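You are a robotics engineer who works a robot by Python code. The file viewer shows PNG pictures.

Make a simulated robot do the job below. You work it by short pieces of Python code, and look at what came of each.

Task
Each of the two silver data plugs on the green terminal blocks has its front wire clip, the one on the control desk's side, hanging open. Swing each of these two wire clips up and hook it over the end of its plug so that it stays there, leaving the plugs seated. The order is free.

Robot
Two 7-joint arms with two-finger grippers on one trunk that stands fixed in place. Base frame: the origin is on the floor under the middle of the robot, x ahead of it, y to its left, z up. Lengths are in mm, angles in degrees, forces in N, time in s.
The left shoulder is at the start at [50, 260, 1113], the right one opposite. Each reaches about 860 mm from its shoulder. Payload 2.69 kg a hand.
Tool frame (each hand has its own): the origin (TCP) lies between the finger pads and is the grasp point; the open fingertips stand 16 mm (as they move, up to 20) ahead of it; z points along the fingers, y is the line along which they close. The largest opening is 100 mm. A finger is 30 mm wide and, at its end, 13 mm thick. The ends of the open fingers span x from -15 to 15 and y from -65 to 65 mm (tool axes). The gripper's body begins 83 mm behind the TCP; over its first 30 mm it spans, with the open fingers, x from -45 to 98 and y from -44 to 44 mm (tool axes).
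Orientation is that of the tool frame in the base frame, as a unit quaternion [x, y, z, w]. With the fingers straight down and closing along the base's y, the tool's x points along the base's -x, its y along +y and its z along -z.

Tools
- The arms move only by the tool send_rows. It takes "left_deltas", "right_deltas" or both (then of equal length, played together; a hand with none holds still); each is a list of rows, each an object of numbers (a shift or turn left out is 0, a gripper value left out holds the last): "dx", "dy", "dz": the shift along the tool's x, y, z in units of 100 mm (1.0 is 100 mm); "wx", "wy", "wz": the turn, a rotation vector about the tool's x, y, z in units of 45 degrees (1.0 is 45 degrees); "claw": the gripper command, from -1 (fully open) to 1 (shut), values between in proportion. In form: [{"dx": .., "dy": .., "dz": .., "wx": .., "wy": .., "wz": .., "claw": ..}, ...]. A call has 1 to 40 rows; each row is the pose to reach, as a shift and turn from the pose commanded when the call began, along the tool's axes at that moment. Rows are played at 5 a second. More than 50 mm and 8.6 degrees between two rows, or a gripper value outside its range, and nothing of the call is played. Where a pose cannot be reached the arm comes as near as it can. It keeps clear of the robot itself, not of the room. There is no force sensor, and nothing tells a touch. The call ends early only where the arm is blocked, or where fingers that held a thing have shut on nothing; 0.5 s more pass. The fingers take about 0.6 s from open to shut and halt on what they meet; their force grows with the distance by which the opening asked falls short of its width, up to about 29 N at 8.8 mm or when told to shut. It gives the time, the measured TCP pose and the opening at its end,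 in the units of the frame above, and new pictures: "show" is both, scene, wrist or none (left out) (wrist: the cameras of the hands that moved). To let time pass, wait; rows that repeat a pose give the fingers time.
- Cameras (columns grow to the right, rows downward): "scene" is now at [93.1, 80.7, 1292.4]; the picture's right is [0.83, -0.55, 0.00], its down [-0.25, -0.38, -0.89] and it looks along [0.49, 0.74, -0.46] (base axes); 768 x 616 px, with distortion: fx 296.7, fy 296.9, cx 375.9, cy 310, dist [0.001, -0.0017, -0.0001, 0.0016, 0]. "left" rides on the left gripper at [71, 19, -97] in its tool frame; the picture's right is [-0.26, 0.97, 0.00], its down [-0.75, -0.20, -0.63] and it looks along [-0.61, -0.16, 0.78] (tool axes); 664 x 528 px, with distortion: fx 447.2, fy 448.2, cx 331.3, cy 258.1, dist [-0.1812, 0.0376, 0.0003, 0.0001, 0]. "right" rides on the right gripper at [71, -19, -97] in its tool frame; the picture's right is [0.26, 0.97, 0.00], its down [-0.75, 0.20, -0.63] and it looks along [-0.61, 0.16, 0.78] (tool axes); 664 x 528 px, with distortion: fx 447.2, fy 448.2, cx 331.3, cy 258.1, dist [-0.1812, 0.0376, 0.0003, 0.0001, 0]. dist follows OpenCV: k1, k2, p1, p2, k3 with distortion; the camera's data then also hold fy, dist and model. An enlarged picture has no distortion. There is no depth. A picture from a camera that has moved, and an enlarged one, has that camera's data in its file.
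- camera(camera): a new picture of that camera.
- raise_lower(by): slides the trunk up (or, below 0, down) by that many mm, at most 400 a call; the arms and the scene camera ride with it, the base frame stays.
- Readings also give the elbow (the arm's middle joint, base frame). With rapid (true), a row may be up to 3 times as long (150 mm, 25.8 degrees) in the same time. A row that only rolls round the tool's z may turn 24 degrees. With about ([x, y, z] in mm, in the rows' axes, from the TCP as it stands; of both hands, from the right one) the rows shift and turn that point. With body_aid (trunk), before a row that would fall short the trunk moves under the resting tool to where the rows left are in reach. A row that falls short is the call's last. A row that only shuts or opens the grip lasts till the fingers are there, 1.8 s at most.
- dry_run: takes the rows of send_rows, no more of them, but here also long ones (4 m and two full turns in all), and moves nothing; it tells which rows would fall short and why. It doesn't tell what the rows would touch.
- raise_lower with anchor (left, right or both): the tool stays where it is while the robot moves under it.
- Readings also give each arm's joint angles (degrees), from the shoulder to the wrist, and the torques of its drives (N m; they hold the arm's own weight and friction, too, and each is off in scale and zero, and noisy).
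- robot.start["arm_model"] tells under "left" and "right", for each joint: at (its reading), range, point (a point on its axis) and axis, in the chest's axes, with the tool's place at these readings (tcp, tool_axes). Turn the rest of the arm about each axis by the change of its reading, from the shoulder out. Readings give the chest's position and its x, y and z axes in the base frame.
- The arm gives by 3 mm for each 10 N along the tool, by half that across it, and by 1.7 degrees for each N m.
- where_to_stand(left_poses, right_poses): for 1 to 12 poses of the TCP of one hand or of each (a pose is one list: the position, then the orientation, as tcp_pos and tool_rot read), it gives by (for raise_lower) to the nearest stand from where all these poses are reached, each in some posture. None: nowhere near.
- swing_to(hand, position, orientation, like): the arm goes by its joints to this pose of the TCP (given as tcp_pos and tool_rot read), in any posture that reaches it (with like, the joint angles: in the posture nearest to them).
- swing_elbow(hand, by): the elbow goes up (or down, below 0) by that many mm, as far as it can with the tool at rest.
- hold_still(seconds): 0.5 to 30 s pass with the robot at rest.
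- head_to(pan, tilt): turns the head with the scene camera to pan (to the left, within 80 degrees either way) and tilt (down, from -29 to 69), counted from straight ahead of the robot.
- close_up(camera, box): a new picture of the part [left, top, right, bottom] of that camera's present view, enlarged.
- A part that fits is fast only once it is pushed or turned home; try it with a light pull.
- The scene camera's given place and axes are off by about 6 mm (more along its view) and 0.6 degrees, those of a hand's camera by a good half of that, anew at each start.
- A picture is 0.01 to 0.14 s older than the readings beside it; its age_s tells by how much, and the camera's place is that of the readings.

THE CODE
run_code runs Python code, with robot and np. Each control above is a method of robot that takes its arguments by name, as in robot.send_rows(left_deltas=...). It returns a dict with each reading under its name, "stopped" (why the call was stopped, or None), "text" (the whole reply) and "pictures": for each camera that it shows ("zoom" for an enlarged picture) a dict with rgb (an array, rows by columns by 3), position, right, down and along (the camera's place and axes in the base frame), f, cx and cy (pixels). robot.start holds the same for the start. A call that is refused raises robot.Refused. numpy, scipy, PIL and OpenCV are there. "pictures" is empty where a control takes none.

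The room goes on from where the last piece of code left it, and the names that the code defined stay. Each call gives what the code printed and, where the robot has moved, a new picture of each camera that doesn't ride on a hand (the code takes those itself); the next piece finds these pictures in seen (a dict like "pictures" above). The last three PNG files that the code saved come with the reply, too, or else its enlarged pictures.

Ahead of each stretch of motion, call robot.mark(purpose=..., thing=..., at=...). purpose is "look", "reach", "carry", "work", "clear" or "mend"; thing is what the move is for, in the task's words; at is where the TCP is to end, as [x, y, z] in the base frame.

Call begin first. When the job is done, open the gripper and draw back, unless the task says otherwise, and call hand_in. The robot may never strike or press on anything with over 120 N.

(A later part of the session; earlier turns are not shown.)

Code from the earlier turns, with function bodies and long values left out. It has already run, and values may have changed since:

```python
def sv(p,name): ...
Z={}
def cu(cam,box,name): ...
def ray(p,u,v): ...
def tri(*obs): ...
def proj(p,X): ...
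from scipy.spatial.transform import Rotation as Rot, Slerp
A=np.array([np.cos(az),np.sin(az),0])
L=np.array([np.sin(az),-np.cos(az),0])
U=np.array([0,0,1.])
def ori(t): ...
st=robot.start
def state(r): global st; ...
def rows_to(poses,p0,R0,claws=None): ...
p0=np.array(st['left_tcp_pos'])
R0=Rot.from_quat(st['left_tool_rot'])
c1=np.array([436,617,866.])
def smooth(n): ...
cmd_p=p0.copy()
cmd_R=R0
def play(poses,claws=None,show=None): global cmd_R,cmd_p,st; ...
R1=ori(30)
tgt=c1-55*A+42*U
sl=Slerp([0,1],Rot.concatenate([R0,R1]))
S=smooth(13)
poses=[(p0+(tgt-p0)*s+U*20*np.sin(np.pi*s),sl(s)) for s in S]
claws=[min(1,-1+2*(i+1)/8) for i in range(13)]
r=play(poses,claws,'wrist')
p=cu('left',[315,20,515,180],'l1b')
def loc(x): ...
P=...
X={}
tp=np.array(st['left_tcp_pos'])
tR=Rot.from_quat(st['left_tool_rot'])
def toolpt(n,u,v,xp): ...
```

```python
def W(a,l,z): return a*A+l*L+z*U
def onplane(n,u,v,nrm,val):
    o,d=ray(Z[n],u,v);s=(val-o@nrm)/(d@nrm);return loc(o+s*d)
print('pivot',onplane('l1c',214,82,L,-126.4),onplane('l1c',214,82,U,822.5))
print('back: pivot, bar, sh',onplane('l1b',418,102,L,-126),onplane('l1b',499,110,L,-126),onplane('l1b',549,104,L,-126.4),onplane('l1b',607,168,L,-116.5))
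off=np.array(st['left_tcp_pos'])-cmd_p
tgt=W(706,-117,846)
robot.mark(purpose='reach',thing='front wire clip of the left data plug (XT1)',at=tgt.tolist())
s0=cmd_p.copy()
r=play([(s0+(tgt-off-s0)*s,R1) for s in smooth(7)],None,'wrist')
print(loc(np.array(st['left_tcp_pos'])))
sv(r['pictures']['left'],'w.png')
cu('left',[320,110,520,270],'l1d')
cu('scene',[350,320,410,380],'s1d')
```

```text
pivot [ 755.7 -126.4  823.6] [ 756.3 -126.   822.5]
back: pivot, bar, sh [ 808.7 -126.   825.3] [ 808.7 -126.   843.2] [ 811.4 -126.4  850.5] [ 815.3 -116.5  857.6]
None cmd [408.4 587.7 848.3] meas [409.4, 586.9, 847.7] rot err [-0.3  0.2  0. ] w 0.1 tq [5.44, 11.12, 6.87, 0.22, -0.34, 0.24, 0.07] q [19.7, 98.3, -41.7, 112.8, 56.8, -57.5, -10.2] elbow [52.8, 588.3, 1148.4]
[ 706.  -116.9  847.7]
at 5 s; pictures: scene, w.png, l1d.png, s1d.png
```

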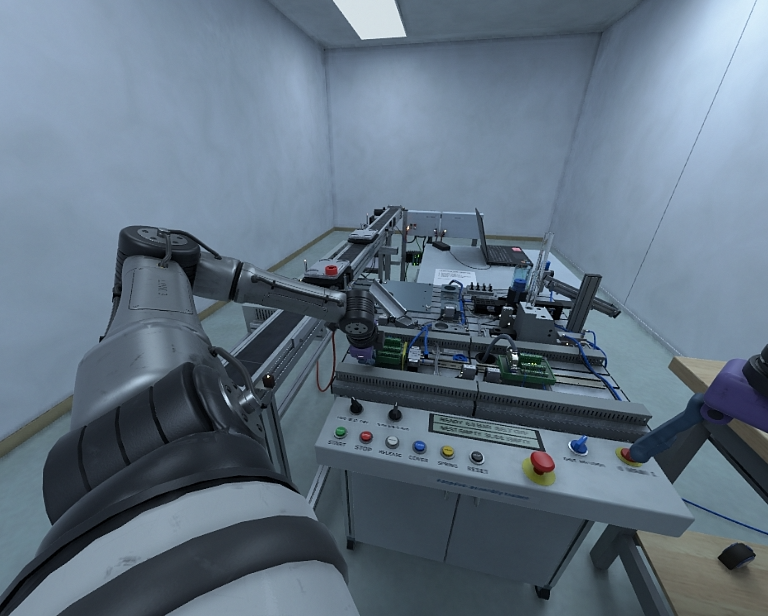

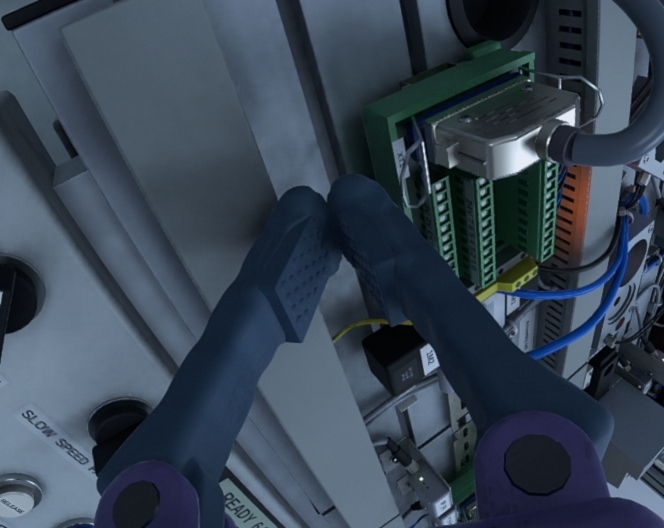

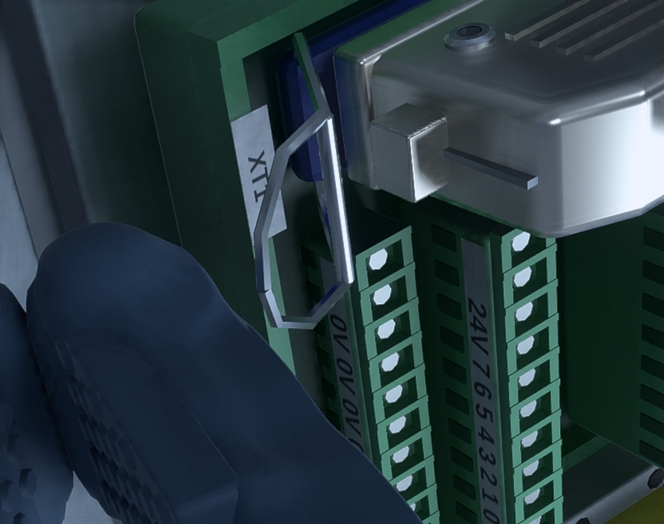

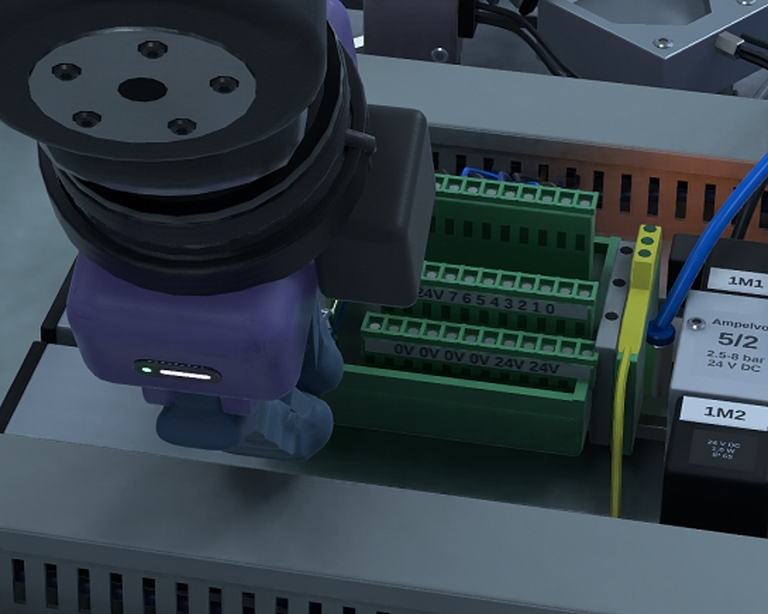

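```python
D={'lab_bl':(267,106),'lab_fl':(231,122),'lug_fl':(410,139),'lug_fr':(415,202),'lug_br':(449,182),'lug_bl':(445,117),'bar_l':(327,114),'bar_r':(347,282),'rib':(532,182),'sh_l':(552,122),
'clip_l1':(283,152),'clip_l2':(260,236),'clip_top':(263,291),'clip_r2':(277,324),'clip_r1':(313,324)}
for k,d in D.items():
    x,e=tri(('l1z',*P[k][0]),('l1c',*P[k][1]),('l1d',*d));x2,e2=tri(('l1c',*P[k][1]),('l1d',*d));x3,e3=tri(('l1z',*P[k][0]),('l1d',*d));print(k,loc(x),e,loc(x2),e2,loc(x3),e3)
print('piv',loc(tri(('l1c',214,80),('l1d',298,36))[0]))
print('term1',loc(tri(('l1c',358,434),('l1d',378,259))[0]),loc(tri(('l1c',317,423),('l1d',356,249))[0]))
print('term2',loc(tri(('l1c',571,404),('l1d',521,241))[0]))
for uv in [(105,222),(150,230),(190,255),(230,308),(270,347),(330,425),(410,520)]:
    print(uv,onplane('l1d',*uv,L,-127),onplane('l1d',*uv,L,-117),onplane('l1d',*uv,L,-108))
print(loc(Z['l1d']['position']))
```

```text
lab_bl [ 751.4 -120.5  821. ] [0.27, 0.66, 0.53] [ 755.  -117.4  814.6] [0.1, 0.1] [ 751.6 -120.7  820.6] [0.24, 0.24]
lab_fl [ 747.  -120.4  820.4] [0.42, 0.66, 0.63] [ 750.5 -117.2  813.7] [0.17, 0.17] [ 747.4 -120.6  819.8] [0.39, 0.39]
lug_fl [ 755.3 -120.2  839.7] [0.44, 0.58, 0.59] [ 758.2 -117.6  835.1] [0.07, 0.07] [ 755.4 -120.4  839.3] [0.42, 0.42]
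lug_fr [ 755.3 -112.7  839.3] [0.53, 0.73, 0.63] [ 758.3 -109.8  834.6] [0.26, 0.26] [ 755.7 -112.8  838.7] [0.41, 0.41]
lug_br [ 760.1 -112.5  839.1] [0.59, 0.83, 0.71] [ 763.7 -109.3  833.8] [0.3, 0.3] [ 760.6 -112.7  838.4] [0.46, 0.46]
lug_bl [ 760.  -120.2  839.6] [0.48, 0.9, 0.74] [ 764.6 -116.6  833.1] [0.18, 0.18] [ 760.3 -120.5  839. ] [0.4, 0.4]
bar_l [ 746.8 -126.1  838. ] [0.32, 0.78, 0.57] [ 750.2 -123.2  832.4] [0.31, 0.31] [ 747.2 -126.3  837.3] [0.2, 0.2]
bar_r [ 746.4 -107.1  838.2] [0.51, 0.8, 0.7] [ 749.7 -103.4  832.5] [0.2, 0.2] [ 746.8 -107.3  837.6] [0.43, 0.43]
rib [ 760.5 -116.2  850.6] [0.52, 0.78, 0.65] [ 763.9 -113.2  846.1] [0.19, 0.19] [ 760.8 -116.4  850.1] [0.42, 0.42]
sh_l [ 762.7 -121.9  851.4] [0.59, 0.78, 0.74] [ 766.5 -118.8  846.4] [0.11, 0.11] [ 762.9 -122.1  850.9] [0.53, 0.53]
clip_l1 [ 739.4 -126.5  841. ] [0.41, 0.66, 0.58] [ 742.2 -123.8  835.7] [0.2, 0.2] [ 739.7 -126.7  840.4] [0.36, 0.36]
clip_l2 [ 733.3 -121.7  844.4] [0.39, 0.71, 0.63] [ 736.1 -118.6  838.8] [0.09, 0.09] [ 733.5 -122.   843.9] [0.36, 0.36]
clip_top [ 732.1 -116.4  845. ] [0.52, 0.71, 0.66] [ 734.6 -113.3  839.8] [0.16, 0.16] [ 732.5 -116.6  844.4] [0.45, 0.45]
clip_r2 [ 733.2 -111.6  844.3] [0.37, 0.93, 0.68] [ 736.5 -107.5  838.1] [0.22, 0.22] [ 733.6 -111.8  843.7] [0.23, 0.23]
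clip_r1 [ 739.3 -106.9  841.1] [0.29, 0.71, 0.52] [ 741.8 -103.9  836.6] [0.22, 0.22] [ 739.6 -107.1  840.6] [0.18, 0.18]
piv [ 760.9 -123.3  814.2]
term1 [764.4 -93.4 818.8] [761.5 -95.8 818.1]
term2 [779.3 -91.6 827.5]
(105, 222) [ 721.4 -127.   836.9] [ 729.3 -117.   819.8] [ 736.4 -108.   804.4]
(150, 230) [ 723.2 -127.   841.8] [ 731.4 -117.   825.5] [ 738.8 -108.   810.9]
(190, 255) [ 723.  -127.   848.5] [ 731.2 -117.   833.3] [ 738.5 -108.   819.7]
(230, 308) [ 720.4 -127.   858.1] [ 728.1 -117.   844.5] [ 735.  -108.   832.2]
(270, 347) [ 719.1 -127.   865.1] [ 726.7 -117.   852.6] [ 733.4 -108.   841.3]
(330, 425) [ 716.1 -127.   876. ] [ 723.2 -117.   865.3] [ 729.5 -108.   855.7]
(410, 520) [ 713.4 -127.   887.4] [ 719.9 -117.   878.6] [ 725.9 -108.   870.6]
[ 673.  -188.4  941.7]
at 5 s; pictures: none, as the robot has not moved
```

```python
import cv2
from scipy.optimize import least_squares
Z['Lfull2']=r['pictures']['left']
cu('left',[350,30,620,250],'l1e')
def norm_uv(n,u,v):
    p=Z[n]
    if 'dist' in p:
        K=np.array([[p['f'],0,p['cx']],[0,p['fy'],p['cy']],[0,0,1]])
        return cv2.undistortPointsIter(np.array([[[u,v]]],float),K,np.array(p['dist']),None,None,(3,50,1e-9))[0,0]
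    return np.array([(u-p['cx'])/p['f'],(v-p['cy'])/p['f']])
def campose(n):
    p=Z[n];return np.array(p['position'],float),Rot.from_matrix(np.c_[p['right'],p['down'],p['along']])
def BA(obs,sp=1.0,sr=0.15):
    # obs: name -> list of (pic,u,v); only left camera pictures
    keys=[];vid={};poses=[]
    for k,o in obs.items():
        for n,u,v in o:
            key=tuple(np.round(Z[n]['position'],1))
            if key not in keys: keys.append(key);poses.append(campose(n))
            vid[n]=keys.index(key)
    names=list(obs);X0=[];O=[]
    for i,k in enumerate(names):
        Am=np.zeros((3,3));b=np.zeros(3)
        for n,u,v in obs[k]:
            m=norm_uv(n,u,v);o,R=poses[vid[n]];d=R.apply([*m,1]);d/=np.linalg.norm(d);M=np.eye(3)-np.outer(d,d);Am+=M;b+=M@o
            O.append((i,vid[n],m,max(1.2/Z[n]['f'],0.0005)))
        X0.append(np.linalg.solve(Am,b))
    nv=len(poses)
    def cams(x):
        out=[]
        for j,(o,R) in enumerate(poses):
            e=x[6+6*j:12+6*j]+x[:6]
            out.append((o+R.apply(e[:3]),(R*Rot.from_rotvec(np.radians(e[3:]))).as_matrix()))
        return out
    def f(x):
        C=cams(x);Xs=x[6+6*nv:].reshape(-1,3)
        res=[x[:3]/2.,x[3:6]/0.2,(x[6:6+6*nv].reshape(-1,6)/np.array([sp]*3+[sr]*3)).ravel()]
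        for i,j,m,s in O:
            q=C[j][1].T@(Xs[i]-C[j][0]);res.append((q[:2]/q[2]-m)/s)
        return np.concatenate(res)
    s=least_squares(f,np.r_[np.zeros(6+6*nv),np.ravel(X0)],loss='soft_l1',f_scale=2)
    print('cost',s.cost,'mount',s.x[:6],'views',s.x[6:6+6*nv].reshape(-1,6))
    return dict(zip(names,s.x[6+6*nv:].reshape(-1,3))),cams(s.x),vid
obs={k:[('l1z',*P[k][0]),('l1c',*P[k][1]),('l1d',*D[k])] for k in D}
Xb,C,vid=BA(obs)
o,R=campose('l1d');co,cR=C[vid['l1d']]
for k,x in Xb.items(): print(k,loc(x),loc(o+R.apply(cR.T@(x-co))))
```

```text
cost 18.596201088990462 mount [-0.8 -0.6 -0.1  0.  -0.  -0. ] views [[-0.2  0.1  0.  -0.  -0.   0. ]
 [-0.1 -0.7  0.6  0.   0.  -0.1]
 [ 0.1  0.4 -0.7 -0.  -0.   0. ]]
lab_bl [ 752.4 -120.1  817.8] [ 753.1 -119.3  817.7]
lab_fl [ 747.8 -120.   817.2] [ 748.6 -119.2  817.1]
lug_fl [ 756.  -119.9  837.2] [ 756.7 -119.2  837. ]
lug_fr [ 755.9 -112.4  836.9] [ 756.6 -111.6  836.8]
lug_br [ 760.7 -112.2  836.8] [ 761.5 -111.5  836.7]
lug_bl [ 760.9 -119.9  837. ] [ 761.6 -119.1  836.9]
bar_l [ 747.6 -125.7  835.2] [ 748.3 -125.   835.1]
bar_r [ 747.  -106.6  835.8] [ 747.7 -105.9  835.7]
rib [ 761.1 -115.9  848.5] [ 761.8 -115.2  848.4]
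sh_l [ 763.4 -121.6  849.2] [ 764.1 -120.9  849.1]
clip_l1 [ 740.  -126.2  838.3] [ 740.8 -125.4  838.1]
clip_l2 [ 733.8 -121.4  841.8] [ 734.5 -120.6  841.7]
clip_top [ 732.5 -116.1  842.6] [ 733.2 -115.3  842.4]
clip_r2 [ 733.7 -111.1  841.9] [ 734.5 -110.3  841.8]
clip_r1 [ 739.7 -106.6  838.8] [ 740.5 -105.8  838.7]
at 5 s; pictures: l1e.png
```

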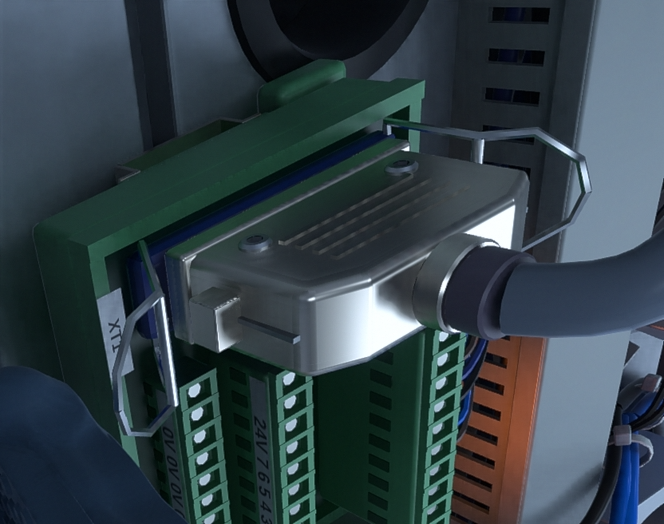

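```python
obs.update({'bpiv':[('l1b',418,102),('l1e',388,123)],'bbar':[('l1b',499,110),('l1e',478,137)],'bsh1':[('l1',522,373),('l1b',549,104),('l1e',538,131)],'bsh2':[('l1b',597,131),('l1e',581,157)],'btop':[('l1b',607,168),('l1e',588,191)],
'fpiv':[('l1c',214,80),('l1d',298,36)],'scr1':[('l1b',255,221),('l1e',255,241)],'scr2':[('l1b',421,144),('l1e',401,165)],
'corner_bl':[('l1',487,319),('l1b',459,57),('l1e',424,81)],'t3a':[('l1',337,462),('l1b',481,330)],'t3b':[('l1',315,481),('l1b',483,359),('l1e',433,365)],'t3c':[('l1',293,500),('l1b',484,386),('l1e',427,392)],
't1':[('l1c',358,434),('l1d',378,259)],'t2':[('l1c',571,404),('l1d',521,241)]})
Xb,C,vid=BA(obs)
o,R=campose('l1d');co,cR=C[vid['l1d']]
M1={}
for k,x in Xb.items(): M1[k]=o+R.apply(cR.T@(x-co));print(k,loc(x),loc(M1[k]))
```

```text
cost 71.10350273473102 mount [-1.1 -0.4 -0.1  0.1  0.   0. ] views [[-0.3  0.2  0.2  0.  -0.1  0.1]
 [-0.  -0.7  0.2 -0.  -0.  -0. ]
 [ 0.   0.3 -0.4 -0.   0.1 -0.1]]
lab_bl [ 752.2 -120.4  818.2] [ 752.8 -119.6  818.2]
lab_fl [ 747.6 -120.3  817.6] [ 748.2 -119.5  817.6]
lug_fl [ 755.9 -120.1  837.3] [ 756.5 -119.3  837.3]
lug_fr [ 755.7 -112.6  837.1] [ 756.4 -111.8  837.1]
lug_br [ 760.6 -112.4  836.9] [ 761.3 -111.6  836.9]
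lug_bl [ 760.8 -120.1  837.2] [ 761.4 -119.2  837.2]
bar_l [ 747.4 -126.   835.5] [ 748.1 -125.2  835.5]
bar_r [ 746.8 -106.9  836. ] [ 747.4 -106.1  836. ]
rib [ 761.  -116.1  848.6] [ 761.6 -115.3  848.5]
sh_l [ 763.3 -121.8  849.3] [ 764.  -121.   849.3]
clip_l1 [ 739.8 -126.4  838.5] [ 740.5 -125.7  838.5]
clip_l2 [ 733.6 -121.6  842. ] [ 734.3 -120.9  842.1]
clip_top [ 732.3 -116.3  842.8] [ 733.  -115.6  842.8]
clip_r2 [ 733.5 -111.3  842.1] [ 734.2 -110.6  842.1]
clip_r1 [ 739.6 -106.8  838.9] [ 740.2 -106.   839. ]
bpiv [ 812.7 -125.5  819.2] [ 813.4 -124.6  819.1]
bbar [ 813.2 -125.1  837. ] [ 813.9 -124.2  836.9]
bsh1 [ 815.6 -125.8  845.3] [ 816.3 -124.9  845.2]
bsh2 [ 819.1 -121.2  850.9] [ 819.8 -120.2  850.8]
btop [ 818.9 -116.   852.9] [ 819.6 -115.1  852.8]
fpiv [ 757.8 -126.2  818. ] [ 758.5 -125.4  818. ]
scr1 [ 769.4 -124.1  831.7] [ 770.1 -123.3  831.7]
scr2 [ 803.  -123.2  830.5] [ 803.7 -122.3  830.4]
corner_bl [ 823.8 -128.7  817.2] [ 824.5 -127.8  817.1]
t3a [803.5 -93.9 840.8] [804.1 -93.  840.7]
t3b [803.2 -88.5 840.5] [803.8 -87.6 840.4]
t3c [803.5 -83.1 839.8] [804.1 -82.2 839.7]
t1 [761.2 -97.1 822.5] [761.8 -96.3 822.5]
t2 [776.  -95.1 830.7] [776.6 -94.3 830.7]
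at 5 s; pictures: none, as the robot has not moved
```

```python
off=np.array(st['left_tcp_pos'])-cmd_p
pts=[(707.5,-116.6,846.2),(710,-116.1,843.8),(713,-115.6,842.2)]
for ph in (45,40.5,36,31.5,27,23,19.5,16.5,14.5):
    pts.append((758.5-35.5*np.sin(np.radians(ph))-17.7,-115.6,818+35.5*np.cos(np.radians(ph))-1))
print(np.array(pts))
robot.mark(purpose='work',thing='front wire clip of the left data plug (XT1)',at=W(*pts[-1]).tolist())
r=play([(W(*q)-off,R1) for q in pts],None,'wrist')
print(loc(np.array(st['left_tcp_pos'])))
sv(r['pictures']['left'],'w.png')
cu('left',[290,60,530,260],'l1f')
cu('left',[330,130,440,230],'l1g')
for k in ('lug_fl','lug_bl','rib','sh_l','scr1','fpiv'): print(k,proj(Z['l1g'],M1[k]))
```

```text
[[ 707.5 -116.6  846.2]
 [ 710.  -116.1  843.8]
 [ 713.  -115.6  842.2]
 [ 715.7 -115.6  842.1]
 [ 717.7 -115.6  844. ]
 [ 719.9 -115.6  845.7]
 [ 722.3 -115.6  847.3]
 [ 724.7 -115.6  848.6]
 [ 726.9 -115.6  849.7]
 [ 728.9 -115.6  850.5]
 [ 730.7 -115.6  851. ]
 [ 731.9 -115.6  851.4]]
None cmd [427.5 605.4 852. ] meas [428.2, 603.8, 851.0] rot err [-0.2  0.1  0. ] w 0.1 tq [7.17, 11.27, 9.13, -0.49, -0.72, 0.97, -0.07] q [20.6, 94.7, -39.0, 107.2, 58.7, -59.5, -16.3] elbow [59.3, 588.2, 1132.5]
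[ 731.2 -115.2  851. ]
lug_fl [275.6 245.1]
lug_bl [339.7 210.6]
rib [466.1 325.4]
sh_l [491.8 227.5]
scr1 [388.4  69.2]
fpiv [118.8  62.9]
at 8 s; pictures: scene, w.png, l1f.png, l1g.png
```

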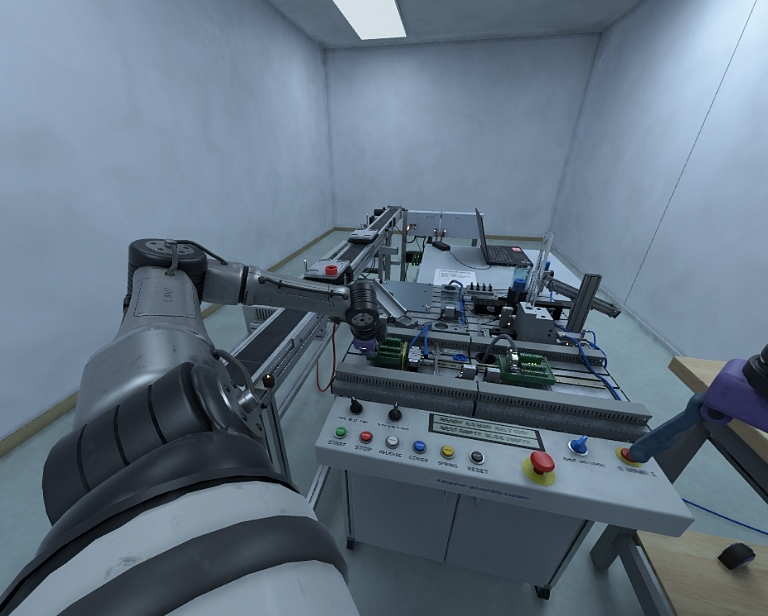

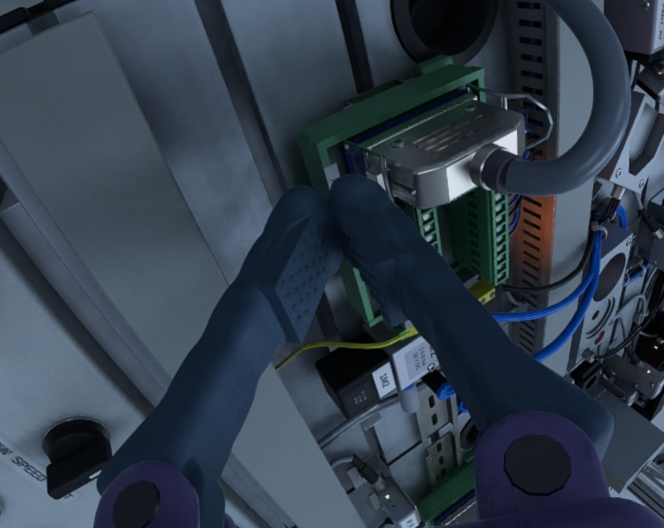

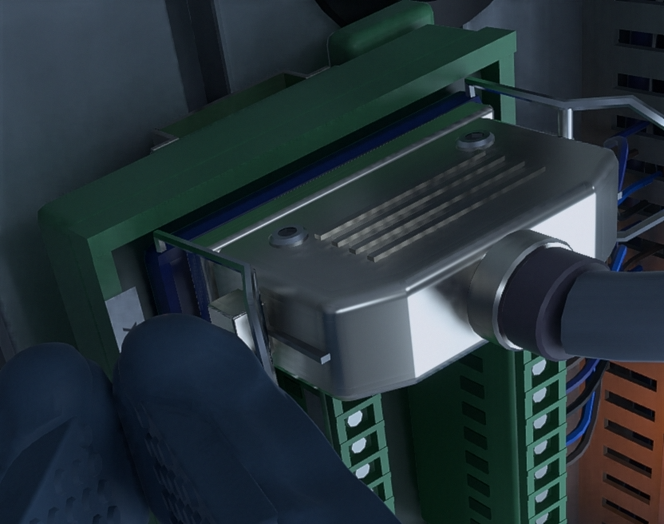

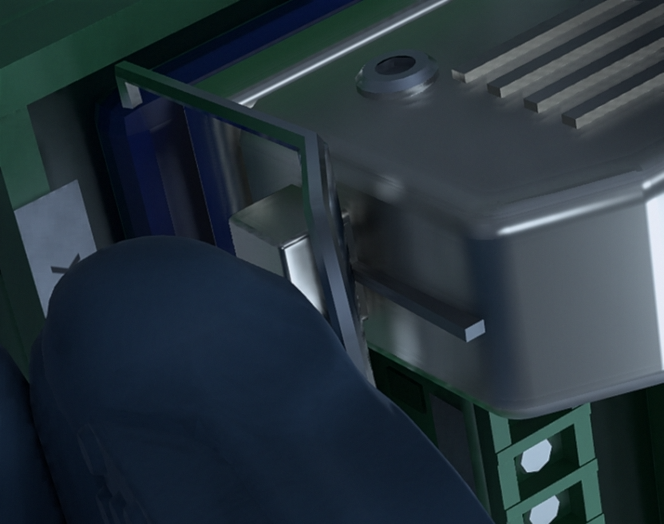

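```python
cu('left',[450,70,570,170],'l1h')
for k,uv in {'lug_fl':(282,247),'lug_bl':(346,214),'rib':(474,329),'scr1':(396,68),'fpiv':(123,67),'lab_bl':(78,180),'lab_fl':(13,210)}.items(): obs[k].append(('l1g',*uv))
for k,uv in {'bpiv':(470,80),'bbar':(566,105),'bsh1':(634,100),'scr2':(476,139),'corner_bl':(516,32)}.items(): obs[k].append(('l1f',*uv))
Xb,C,vid=BA(obs)
o,R=campose('l1g');co,cR=C[vid['l1g']]
for k,x in Xb.items(): M1[k]=o+R.apply(cR.T@(x-co));print(k,loc(x),loc(M1[k]))
l=loc(M1['bar_l'])[1]
print('bar now',onplane('l1g',312,139,L,l),'piv',onplane('l1g',123,67,L,l),'l1',onplane('l1g',317,208,L,l-0.4))
l=loc(M1['bbar'])[1]
print('back',onplane('l1f',470,80,L,l),onplane('l1f',566,105,L,l),onplane('l1f',634,100,L,l-0.4))
```

```text
cost 77.49722689153126 mount [-1.  -0.4 -0.1  0.1  0.   0. ] views [[-0.2  0.2  0.1  0.  -0.1  0.1]
 [-0.1 -0.7  0.2  0.  -0.  -0. ]
 [-0.   0.4 -0.6  0.   0.2 -0. ]
 [ 0.1 -0.   0.3 -0.  -0.1 -0. ]]
lab_bl [ 752.2 -120.4  818.6] [ 752.7 -119.9  819.4]
lab_fl [ 747.4 -120.5  818.3] [ 747.9 -119.9  819.1]
lug_fl [ 755.8 -120.3  837.8] [ 756.3 -119.8  838.6]
lug_fr [ 755.6 -112.8  837.7] [ 756.  -112.2  838.5]
lug_br [ 760.5 -112.6  837.5] [ 760.9 -112.1  838.3]
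lug_bl [ 760.5 -120.3  837.9] [ 761.  -119.7  838.7]
bar_l [ 747.3 -126.1  836.1] [ 747.8 -125.6  836.8]
bar_r [ 746.7 -107.1  836.6] [ 747.1 -106.5  837.4]
rib [ 760.8 -116.3  849.1] [ 761.3 -115.8  849.9]
sh_l [ 763.1 -122.   849.9] [ 763.6 -121.4  850.6]
clip_l1 [ 739.7 -126.6  839.1] [ 740.2 -126.1  839.9]
clip_l2 [ 733.5 -121.8  842.6] [ 734.  -121.3  843.4]
clip_top [ 732.3 -116.5  843.3] [ 732.7 -116.   844.1]
clip_r2 [ 733.5 -111.5  842.6] [ 733.9 -111.   843.4]
clip_r1 [ 739.5 -107.   839.5] [ 739.9 -106.5  840.3]
bpiv [ 813.1 -125.5  819.2] [ 813.5 -125.   820. ]
bbar [ 812.1 -125.5  838.3] [ 812.6 -125.   839.1]
bsh1 [ 815.5 -126.   846. ] [ 816.  -125.4  846.8]
bsh2 [ 818.6 -121.5  851.7] [ 819.  -120.9  852.5]
btop [ 818.5 -116.3  853.7] [ 818.9 -115.8  854.4]
fpiv [ 757.2 -126.6  819.4] [ 757.7 -126.1  820.2]
scr1 [ 769.6 -124.1  831.8] [ 770.1 -123.6  832.5]
scr2 [ 802.  -123.7  831.8] [ 802.5 -123.1  832.6]
corner_bl [ 823.4 -128.9  818.1] [ 823.9 -128.3  818.9]
t3a [803.3 -94.2 841.3] [803.8 -93.6 842.1]
t3b [803.  -88.8 841.1] [803.5 -88.2 841.9]
t3c [803.4 -83.3 840.3] [803.8 -82.8 841.1]
t1 [761.  -97.4 823.2] [761.5 -96.9 824. ]
t2 [775.7 -95.4 831.4] [776.2 -94.9 832.2]
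bar now [ 759.6 -125.6  839. ] piv [ 758.1 -125.6  819.3] l1 [ 754.6 -126.   846.7]
back [ 813.9 -125.   819.5] [ 812.3 -125.   839.2] [ 816.1 -125.4  846.9]
at 8 s; pictures: l1h.png
```

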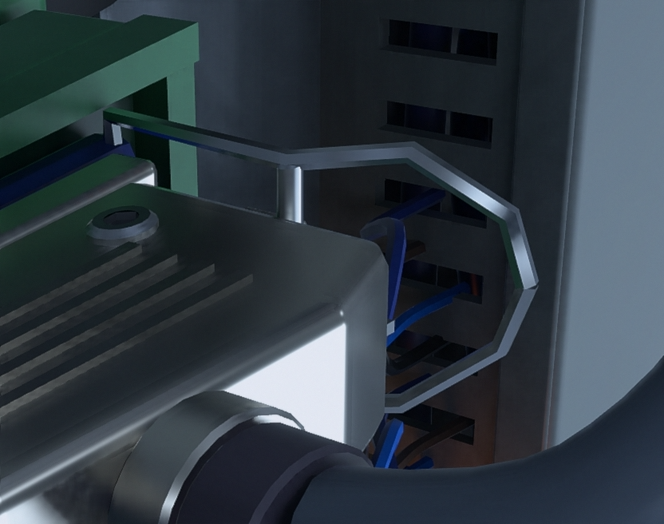

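```python
off=np.array(st['left_tcp_pos'])-cmd_p
a0=loc(np.array(st['left_tcp_pos']))
def bez(ps,s):
    ps=[np.array(p,float) for p in ps]
    while len(ps)>1: ps=[(1-s)*p+s*q for p,q in zip(ps,ps[1:])]
    return ps[0]
end=np.array([705,-105,880.])
robot.mark(purpose='clear',thing='front wire clip of the left data plug (XT1)',at=W(*end).tolist())
r=play([(W(*bez([a0,(712,-115,855),end],s))-off,R1) for s in smooth(5)],None,'wrist')
sv(r['pictures']['left'],'w.png')
p=r['pictures']['left'];c=proj(p,M1['lug_fl'])
cu('left',[int(c[0]-55),int(c[1]-55),int(c[0]+75),int(c[1]+55)],'l1i')
for k,uv,z in (('lug_fl',(181,211),837.8),('lug_fr',(160,233),837.8),('lab_bl',(164,120),818.5),('piv',(203,113),819.3),('bpiv',(456,210),819.3),('scr1',(256,199),831.8),('scr2',(403,253),831.8)):
    print(k,onplane('l2',*uv,U,z))
print(robot.dry_run(left_deltas=rows_to([(W(700,60,895),R1),(W(700,230,880),R1),(W(710,230,842),R1),(W(745,230,852),R1)],cmd_p,cmd_R))['text'])
```

```text
None cmd [416.5 579.5 881. ] meas [417.8, 579.9, 881.4] rot err [-0.1  0.1  0. ] w 0.1 tq [5.69, 10.03, 7.26, -0.36, -0.26, 0.15, -0.02] q [22.0, 98.3, -37.5, 113.8, 60.5, -63.0, -13.0] elbow [49.6, 588.6, 1153.2]
lug_fl [752.5 234.8 837.8]
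lug_fr [752.4 242.1 837.8]
lab_bl [749.3 234.9 818.5]
piv [754.  228.9 819.3]
bpiv [809.9 229.9 819.3]
scr1 [766.6 231.9 831.8]
scr2 [798.4 232.2 831.8]
every row is in reach
at 9 s; pictures: scene, w.png, l1i.png
```

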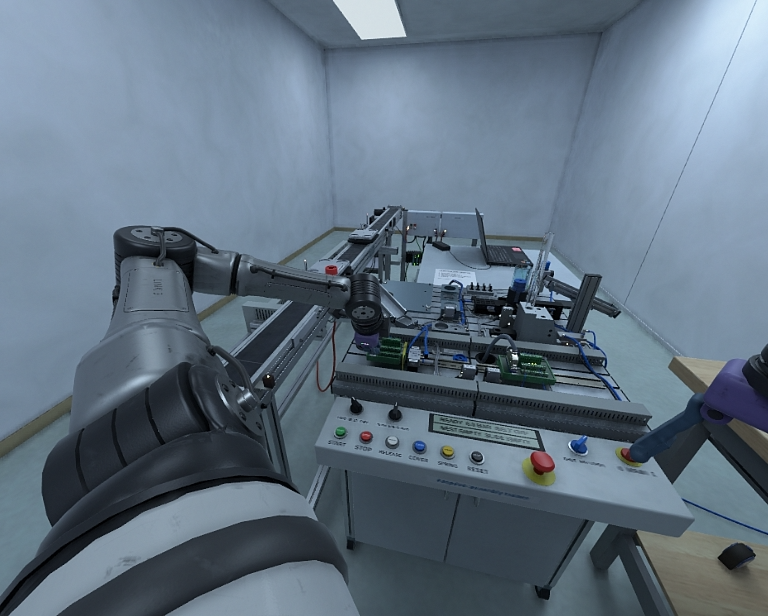

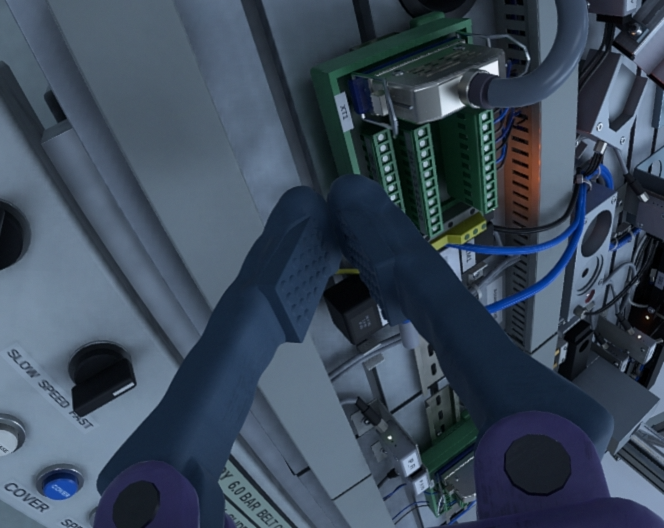

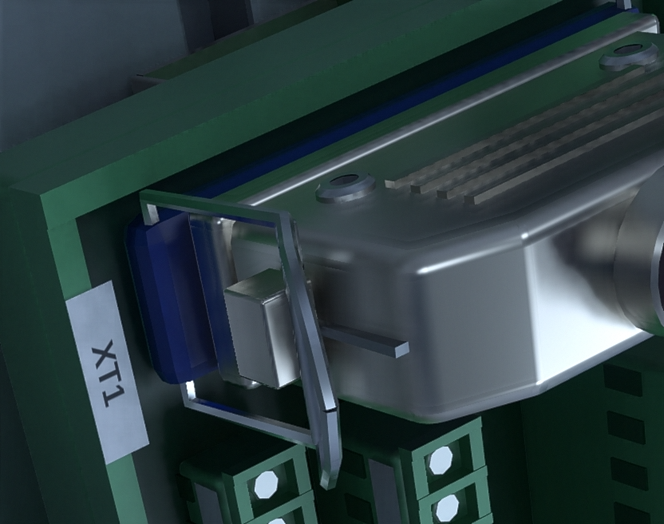

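```python
for k,uv in {'lug_fl':(263,300),'rib':(401,349),'scr1':(345,182),'fpiv':(146,194),'lab_bl':(111,280),'lab_fl':(65,301),'lab_fr':(106,464),'lug_fr':(278,388),'scr2':(630,51)}.items(): obs[k].append(('l1i',*uv))
Xb,C,vid=BA(obs)
o,R=campose('l1i');co,cR=C[vid['l1i']]
for k,x in Xb.items(): M1[k]=o+R.apply(cR.T@(x-co))
l=loc(M1['bar_l'])[1]
print('bar now',onplane('l1i',284,215,L,l),'piv',onplane('l1i',146,194,L,l),'top',onplane('l1i',330,410,L,l+9.5),'lug',loc(M1['lug_fl']),loc(M1['lug_bl']))
cu('left',[400,430,500,525],'l2b')
```

```text
Traceback (most recent call last):
  File "code19", line 1, in <module>
    for k,uv in {'lug_fl':(263,300),'rib':(401,349),'scr1':(345,182),'fpiv':(146,194),'lab_bl':(111,280),'lab_fl':(65,301),'lab_fr':(106,464),'lug_fr':(278,388),'scr2':(630,51)}.items(): obs[k].append(('l1i',*uv))
                                                                                                                                                                                           ~~~^^^
KeyError: 'lab_fr'
at 9 s; pictures: none, as the robot has not moved
```

```python
for k,uv in {'lug_fr':(278,388),'scr2':(630,51)}.items(): obs[k].append(('l1i',*uv))
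Xb,C,vid=BA(obs)
o,R=campose('l1i');co,cR=C[vid['l1i']]
for k,x in Xb.items(): M1[k]=o+R.apply(cR.T@(x-co))
l=loc(M1['bar_l'])[1]
print('bar now',onplane('l1i',284,215,L,l),'piv',onplane('l1i',146,194,L,l),'top',onplane('l1i',330,410,L,l+9.5),'lug',loc(M1['lug_fl']),loc(M1['lug_bl']))
cu('left',[400,430,500,525],'l2b')
```

```text
cost 81.1855561297022 mount [-0.9 -0.5 -0.1  0.1  0.1  0. ] views [[-0.2  0.1  0.1  0.  -0.   0.1]
 [-0.3 -0.6  0.   0.  -0.  -0. ]
 [-0.3  0.5 -0.8  0.   0.2 -0.1]
 [-0.1  0.1  0.1 -0.  -0.  -0.1]
 [ 0.7 -0.3  0.5 -0.  -0.   0.1]]
bar now [ 758.6 -125.8  838.4] piv [ 756.9 -125.8  819.4] top [ 749.6 -116.3  854.4] lug [ 755.1 -120.1  838.6] [ 759.8 -120.   838.7]
at 9 s; pictures: l2b.png
```

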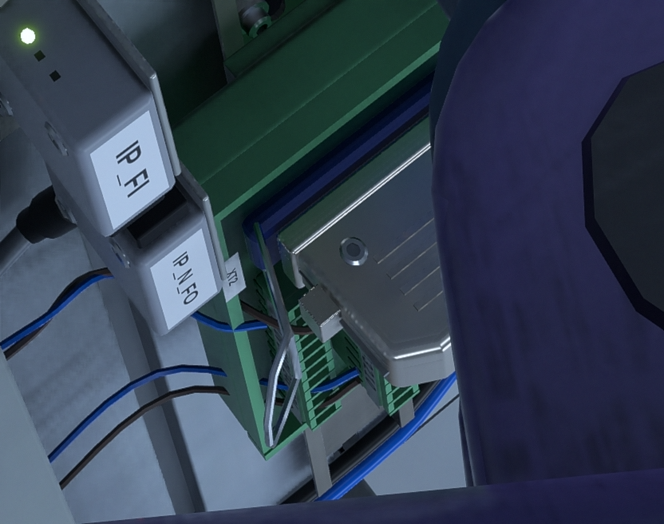

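```python
for k,(a,b) in {'lug_fl':((181,211),(320,323)),'scr1':((256,199),(353,250)),'bar_l':((166,181),(287,340)),'piv':((203,113),(257,226)),'top':((66,238),(268,440))}.items():
    x,e=tri(('l2',*a),('l2b',*b));print(k,loc(x),e)
x,e=tri(('ld',323,319),('l2b',184,279));print('fo label',loc(x),e)
x,e=tri(('ld',391,231),('l2b',129,171));print('fi label',loc(x),e)
print('blue wire top',loc(tri(('l2',72,207),('s2z',528,520))[0]),loc(tri(('l2',181,211),('s2z',337,373))[0]))
print(onplane('l2b',268,440,L,238.5),onplane('l2b',287,340,L,229),onplane('l2b',257,226,L,229))
```

```text
lug_fl [752.2 234.3 838.2] [0.01, 0.01]
scr1 [765.1 229.6 833.7] [0.15, 0.15]
bar_l [744.2 226.2 839.9] [0.34, 0.34]
piv [753.1 227.4 820.6] [0.02, 0.02]
top [732.9 242.3 845.5] [0.5, 0.5]
fo label [729.3 185.2 836.4] [0.21, 0.21]
fi label [723.9 129.9 841. ] [0.31, 0.31]
blue wire top [741.4 255.5 827.2] [746.5 224.5 846.9]
[732.  238.5 846.3] [744.4 229.  838.7] [753.4 229.  820. ]
at 9 s; pictures: none, as the robot has not moved
```

```python
a0=loc(cmd_p)
end=np.array([702.5,238,847.])
ctrl=[a0,(702,120,885),(700,242,905),(701,238,885),end]
ss=np.linspace(0,1,400);cur=np.array([bez(ctrl,s) for s in ss]);d=np.r_[0,np.cumsum(np.linalg.norm(np.diff(cur,axis=0),axis=1))]
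t=np.arange(1,17)/16;prof=6*t**2-8*t**3+3*t**4
pts=[bez(ctrl,np.interp(s*d[-1],d,ss)) for s in prof]
print(np.array(pts),np.linalg.norm(np.diff([a0]+pts,axis=0),axis=1).max())
assert cur[cur[:,1]<222][:,2].min()>872
robot.mark(purpose='reach',thing='front wire clip of the right data plug (XT2)',at=W(*end).tolist())
r=play([(W(*q),R1) for q in pts],None,'wrist')
print(loc(np.array(st['left_tcp_pos'])))
sv(r['pictures']['left'],'w.png')
cu('left',[320,110,520,270],'l2d')
cu('scene',[487,335,547,395],'s2d')
```

```text
[[705.5 -98.6 881.1]
 [705.2 -77.2 881.6]
 [704.7 -46.2 882.5]
 [704.1  -9.  883.8]
 [703.4  31.5 885.6]
 [702.8  72.8 887.5]
 [702.2 112.8 889.2]
 [701.7 149.7 890.4]
 [701.3 182.4 890.2]
 [701.1 209.6 887.5]
 [701.3 229.6 879.5]
 [701.7 237.1 865.9]
 [702.2 238.  855.4]
 [702.4 238.  849.6]
 [702.5 238.  847.3]
 [702.5 238.  847. ]] 41.34724597131234
None cmd [661.  336.6 847. ] meas [662.8, 335.1, 847.3] rot err [0.  0.  0.1] w 0.1 tq [14.06, 1.43, 5.35, 5.92, -0.33, 0.33, 0.0] q [57.8, 28.3, -48.0, 72.4, 26.0, -93.8, -18.9] elbow [306.4, 403.2, 966.0]
[702.7 240.3 847.3]
at 12 s; pictures: scene, w.png, l2d.png, s2d.png
```

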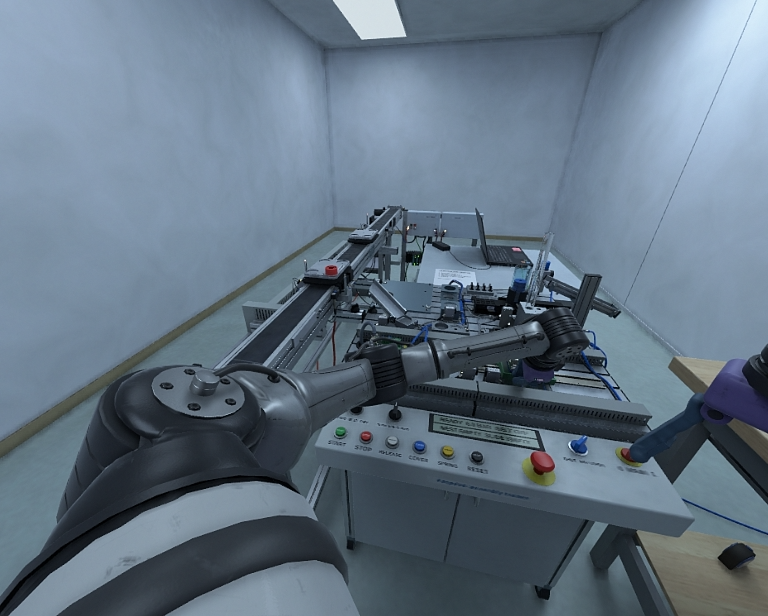

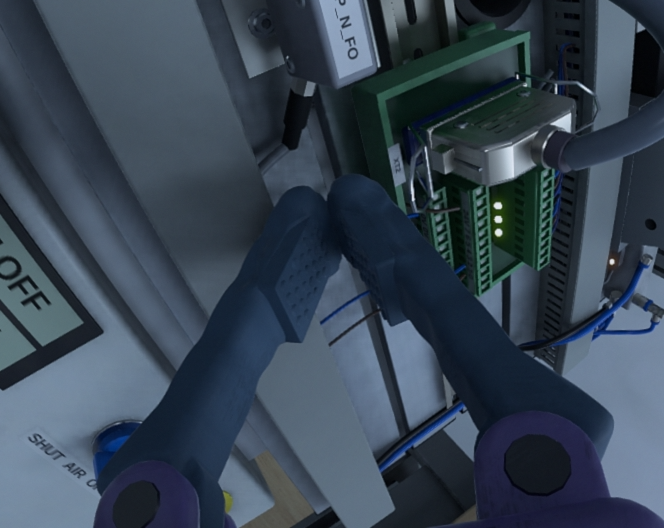

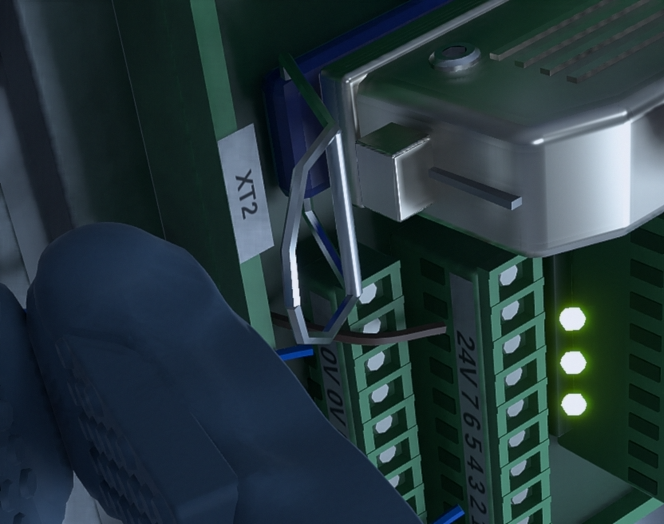

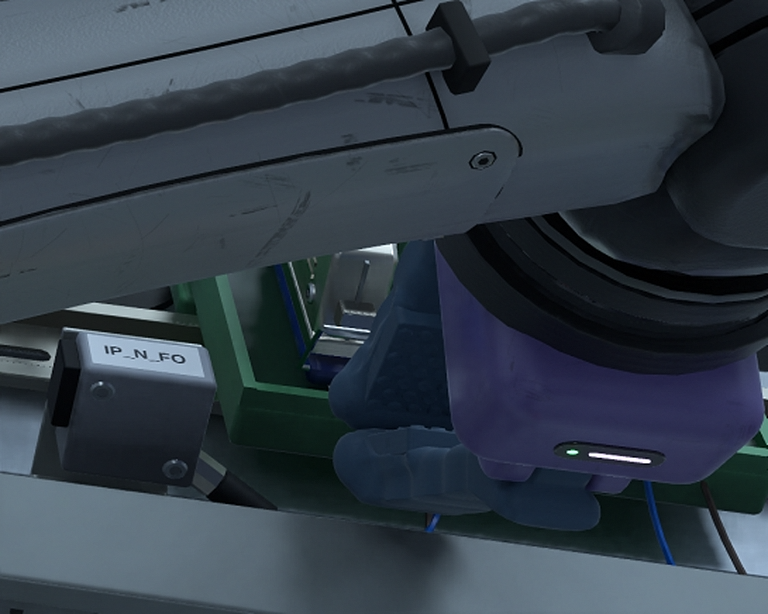

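```python
def fitT(n,ob):
    f=lambda t:np.concatenate([proj(Z[n],Xb[k]+t)-np.array(uv) for k,uv in ob.items()])
    s=least_squares(f,np.array(Z[n]['position'])-np.array(Z['l1d']['position']));print(n,'rms',np.sqrt(np.mean(s.fun**2)));return s.x
T2=fitT('l2d',{'lug_fl':(393,158),'lug_fr':(399,221),'lug_br':(433,202),'lug_bl':(429,137),'rib':(517,203),'sh_l':(537,142),'fpiv':(284,56),'scr1':(455,53)})
T1d=fitT('l1d',{**{k:D[k] for k in ('lug_fl','lug_fr','lug_br','lug_bl','rib','sh_l')},'fpiv':(298,36),'scr1':(470,32)})
T1g=fitT('l1g',{'lug_fl':(282,247),'lug_bl':(346,214),'rib':(474,329),'scr1':(396,68),'fpiv':(123,67),'lab_bl':(78,180),'lab_fl':(13,210)})
print(loc(T2),loc(T1d),loc(T1g))
print('end tcp',np.array([731.2,-115.2,851.])+loc(T2-T1g))
pv=loc(Xb['fpiv']+T2);lc=loc(Xb['rib']+T2)[1];print('piv',pv,lc)
print('top',onplane('l2d',294,308,L,lc),'bar',onplane('l2d',333,130,L,lc-9.6))
print('brown',onplane('l2d',400,337,U,828),onplane('l2d',285,325,U,826))
```

```text
l2d rms 0.8727201634915855
l1d rms 0.9522221080319628
l1g rms 0.3987257302585012
[ -3.7 358.5   0.8] [ 0.6  0.8 -0.3] [0.7 0.7 0.6]
end tcp [726.8 242.6 851.2]
piv [753.6 232.  819.9] 242.03245721909576
top [732.  242.  847.1] bar [745.8 232.4 837.8]
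brown [758.2 268.7 828. ] [743.8 259.8 826. ]
at 12 s; pictures: none, as the robot has not moved
```

```python
off=np.array(st['left_tcp_pos'])-cmd_p
pts=[(704.7,240.7,846.7),(708,241.4,845.6),(711.5,242.1,845)]
for ph in (38,33.5,29,25,21.5,18.5,16,14.5):
    pts.append((754.3-35.5*np.sin(np.radians(ph))-17.7,242.1,818.4+35.5*np.cos(np.radians(ph))-1))
print(np.array(pts))
robot.mark(purpose='work',thing='front wire clip of the right data plug (XT2)',at=W(*pts[-1]).tolist())
r=play([(W(*q)-off,R1) for q in pts],None,'wrist')
print(loc(np.array(st['left_tcp_pos'])))
sv(r['pictures']['left'],'w.png')
cu('left',[290,60,530,260],'l2f')
cu('left',[330,130,440,230],'l2g')
```

```text
[[704.7 240.7 846.7]
 [708.  241.4 845.6]
 [711.5 242.1 845. ]
 [714.7 242.1 845.4]
 [717.  242.1 847. ]
 [719.4 242.1 848.4]
 [721.6 242.1 849.6]
 [723.6 242.1 850.4]
 [725.3 242.1 851.1]
 [726.8 242.1 851.5]
 [727.7 242.1 851.8]]
None cmd [679.7 353.2 851.5] meas [679.0, 351.4, 850.9] rot err [-0.2  0.1  0. ] w 0.1 tq [14.59, 2.79, 6.02, 5.4, -0.72, 0.99, -0.05] q [60.1, 27.5, -47.7, 66.6, 26.3, -91.1, -22.1] elbow [317.5, 400.3, 976.7]
[725.7 240.5 850.9]
at 15 s; pictures: scene, w.png, l2f.png, l2g.png
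```

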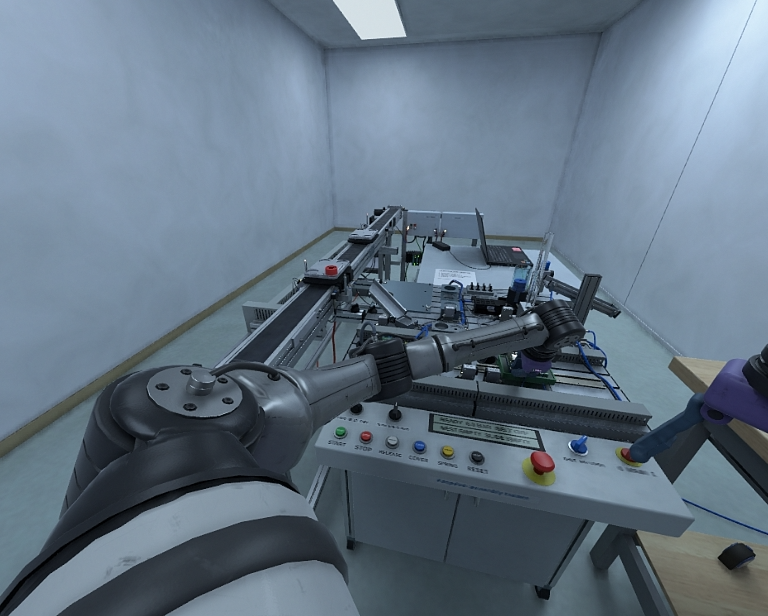

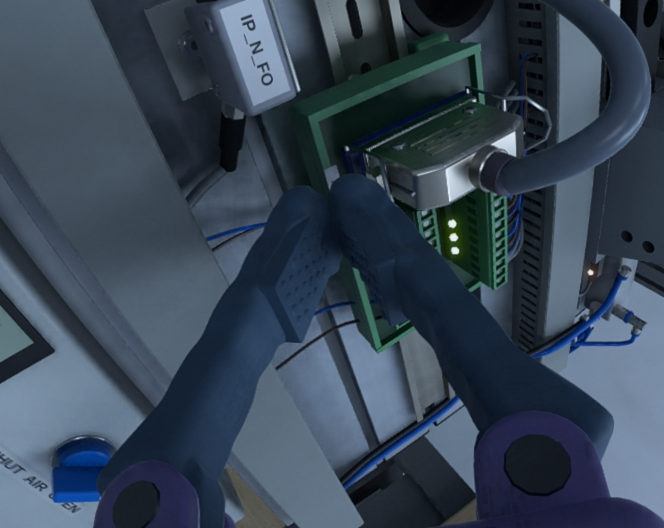

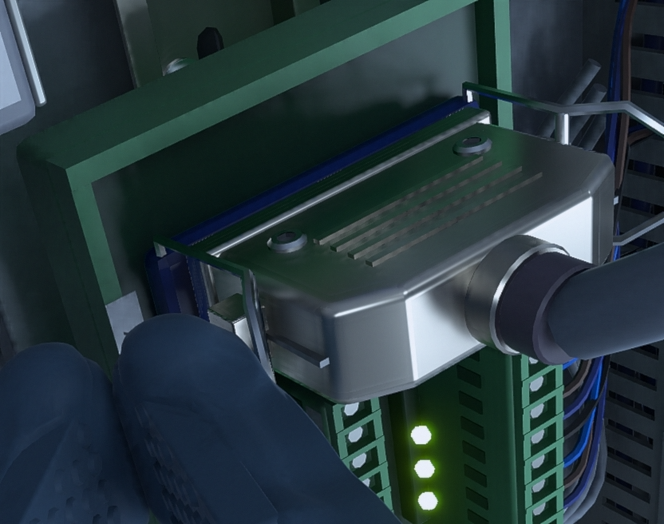

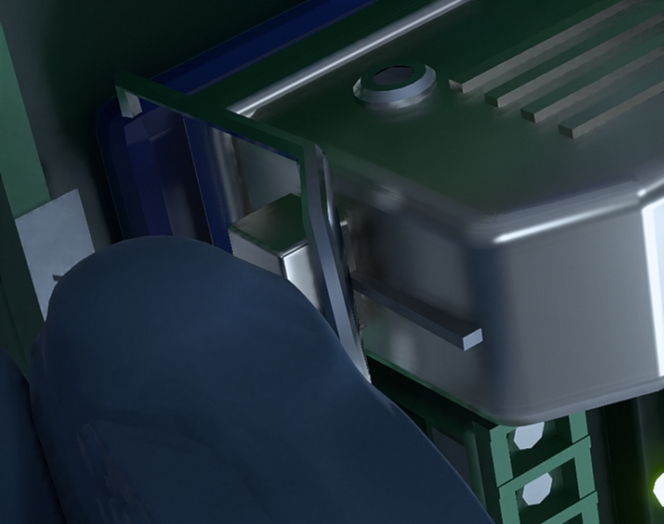

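```python
a0=loc(cmd_p)
end=np.array([660,225,950.])
S=smooth(10)
pts=[bez([a0,(690,240,860),end],s) for s in S]
claws=[1,1,1,1,1,0.6,0.1,-0.4,-0.8,-1]
print(np.array(pts))
robot.mark(purpose='clear',thing='front wire clip of the right data plug (XT2)',at=W(*end).tolist())
r=play([(W(*q),R1) for q in pts],claws,'wrist')
sv(r['pictures']['left'],'w.png')
p=r['pictures']['left'];c=proj(p,Xb['lug_fl']+T2)
cu('left',[int(c[0]-35),max(0,int(c[1]-50)),int(c[0]+105),max(0,int(c[1]-50))+110],'l2i')
cu('scene',[505,352,527,370],'s2y')
```

```text
[[725.4 239.8 852. ]
 [719.8 239.7 854.1]
 [711.6 239.2 859. ]
 [702.  238.  867.6]
 [691.9 236.2 880.4]
 [682.  233.7 896.7]
 [673.3 230.8 914.9]
 [666.3 228.  932.2]
 [661.7 225.8 945. ]
 [660.  225.  950. ]]
None cmd [622.  315.2 950. ] meas [623.0, 316.6, 951.9] rot err [-0.1 -0.1 -0.2] w 99.6 tq [13.56, 1.36, 5.41, 4.44, -0.24, 0.17, -0.03] q [63.6, 31.0, -45.5, 86.4, 30.9, -110.2, -17.1] elbow [316.4, 417.4, 997.4]
at 17 s; pictures: scene, w.png, l2i.png, s2y.png
```

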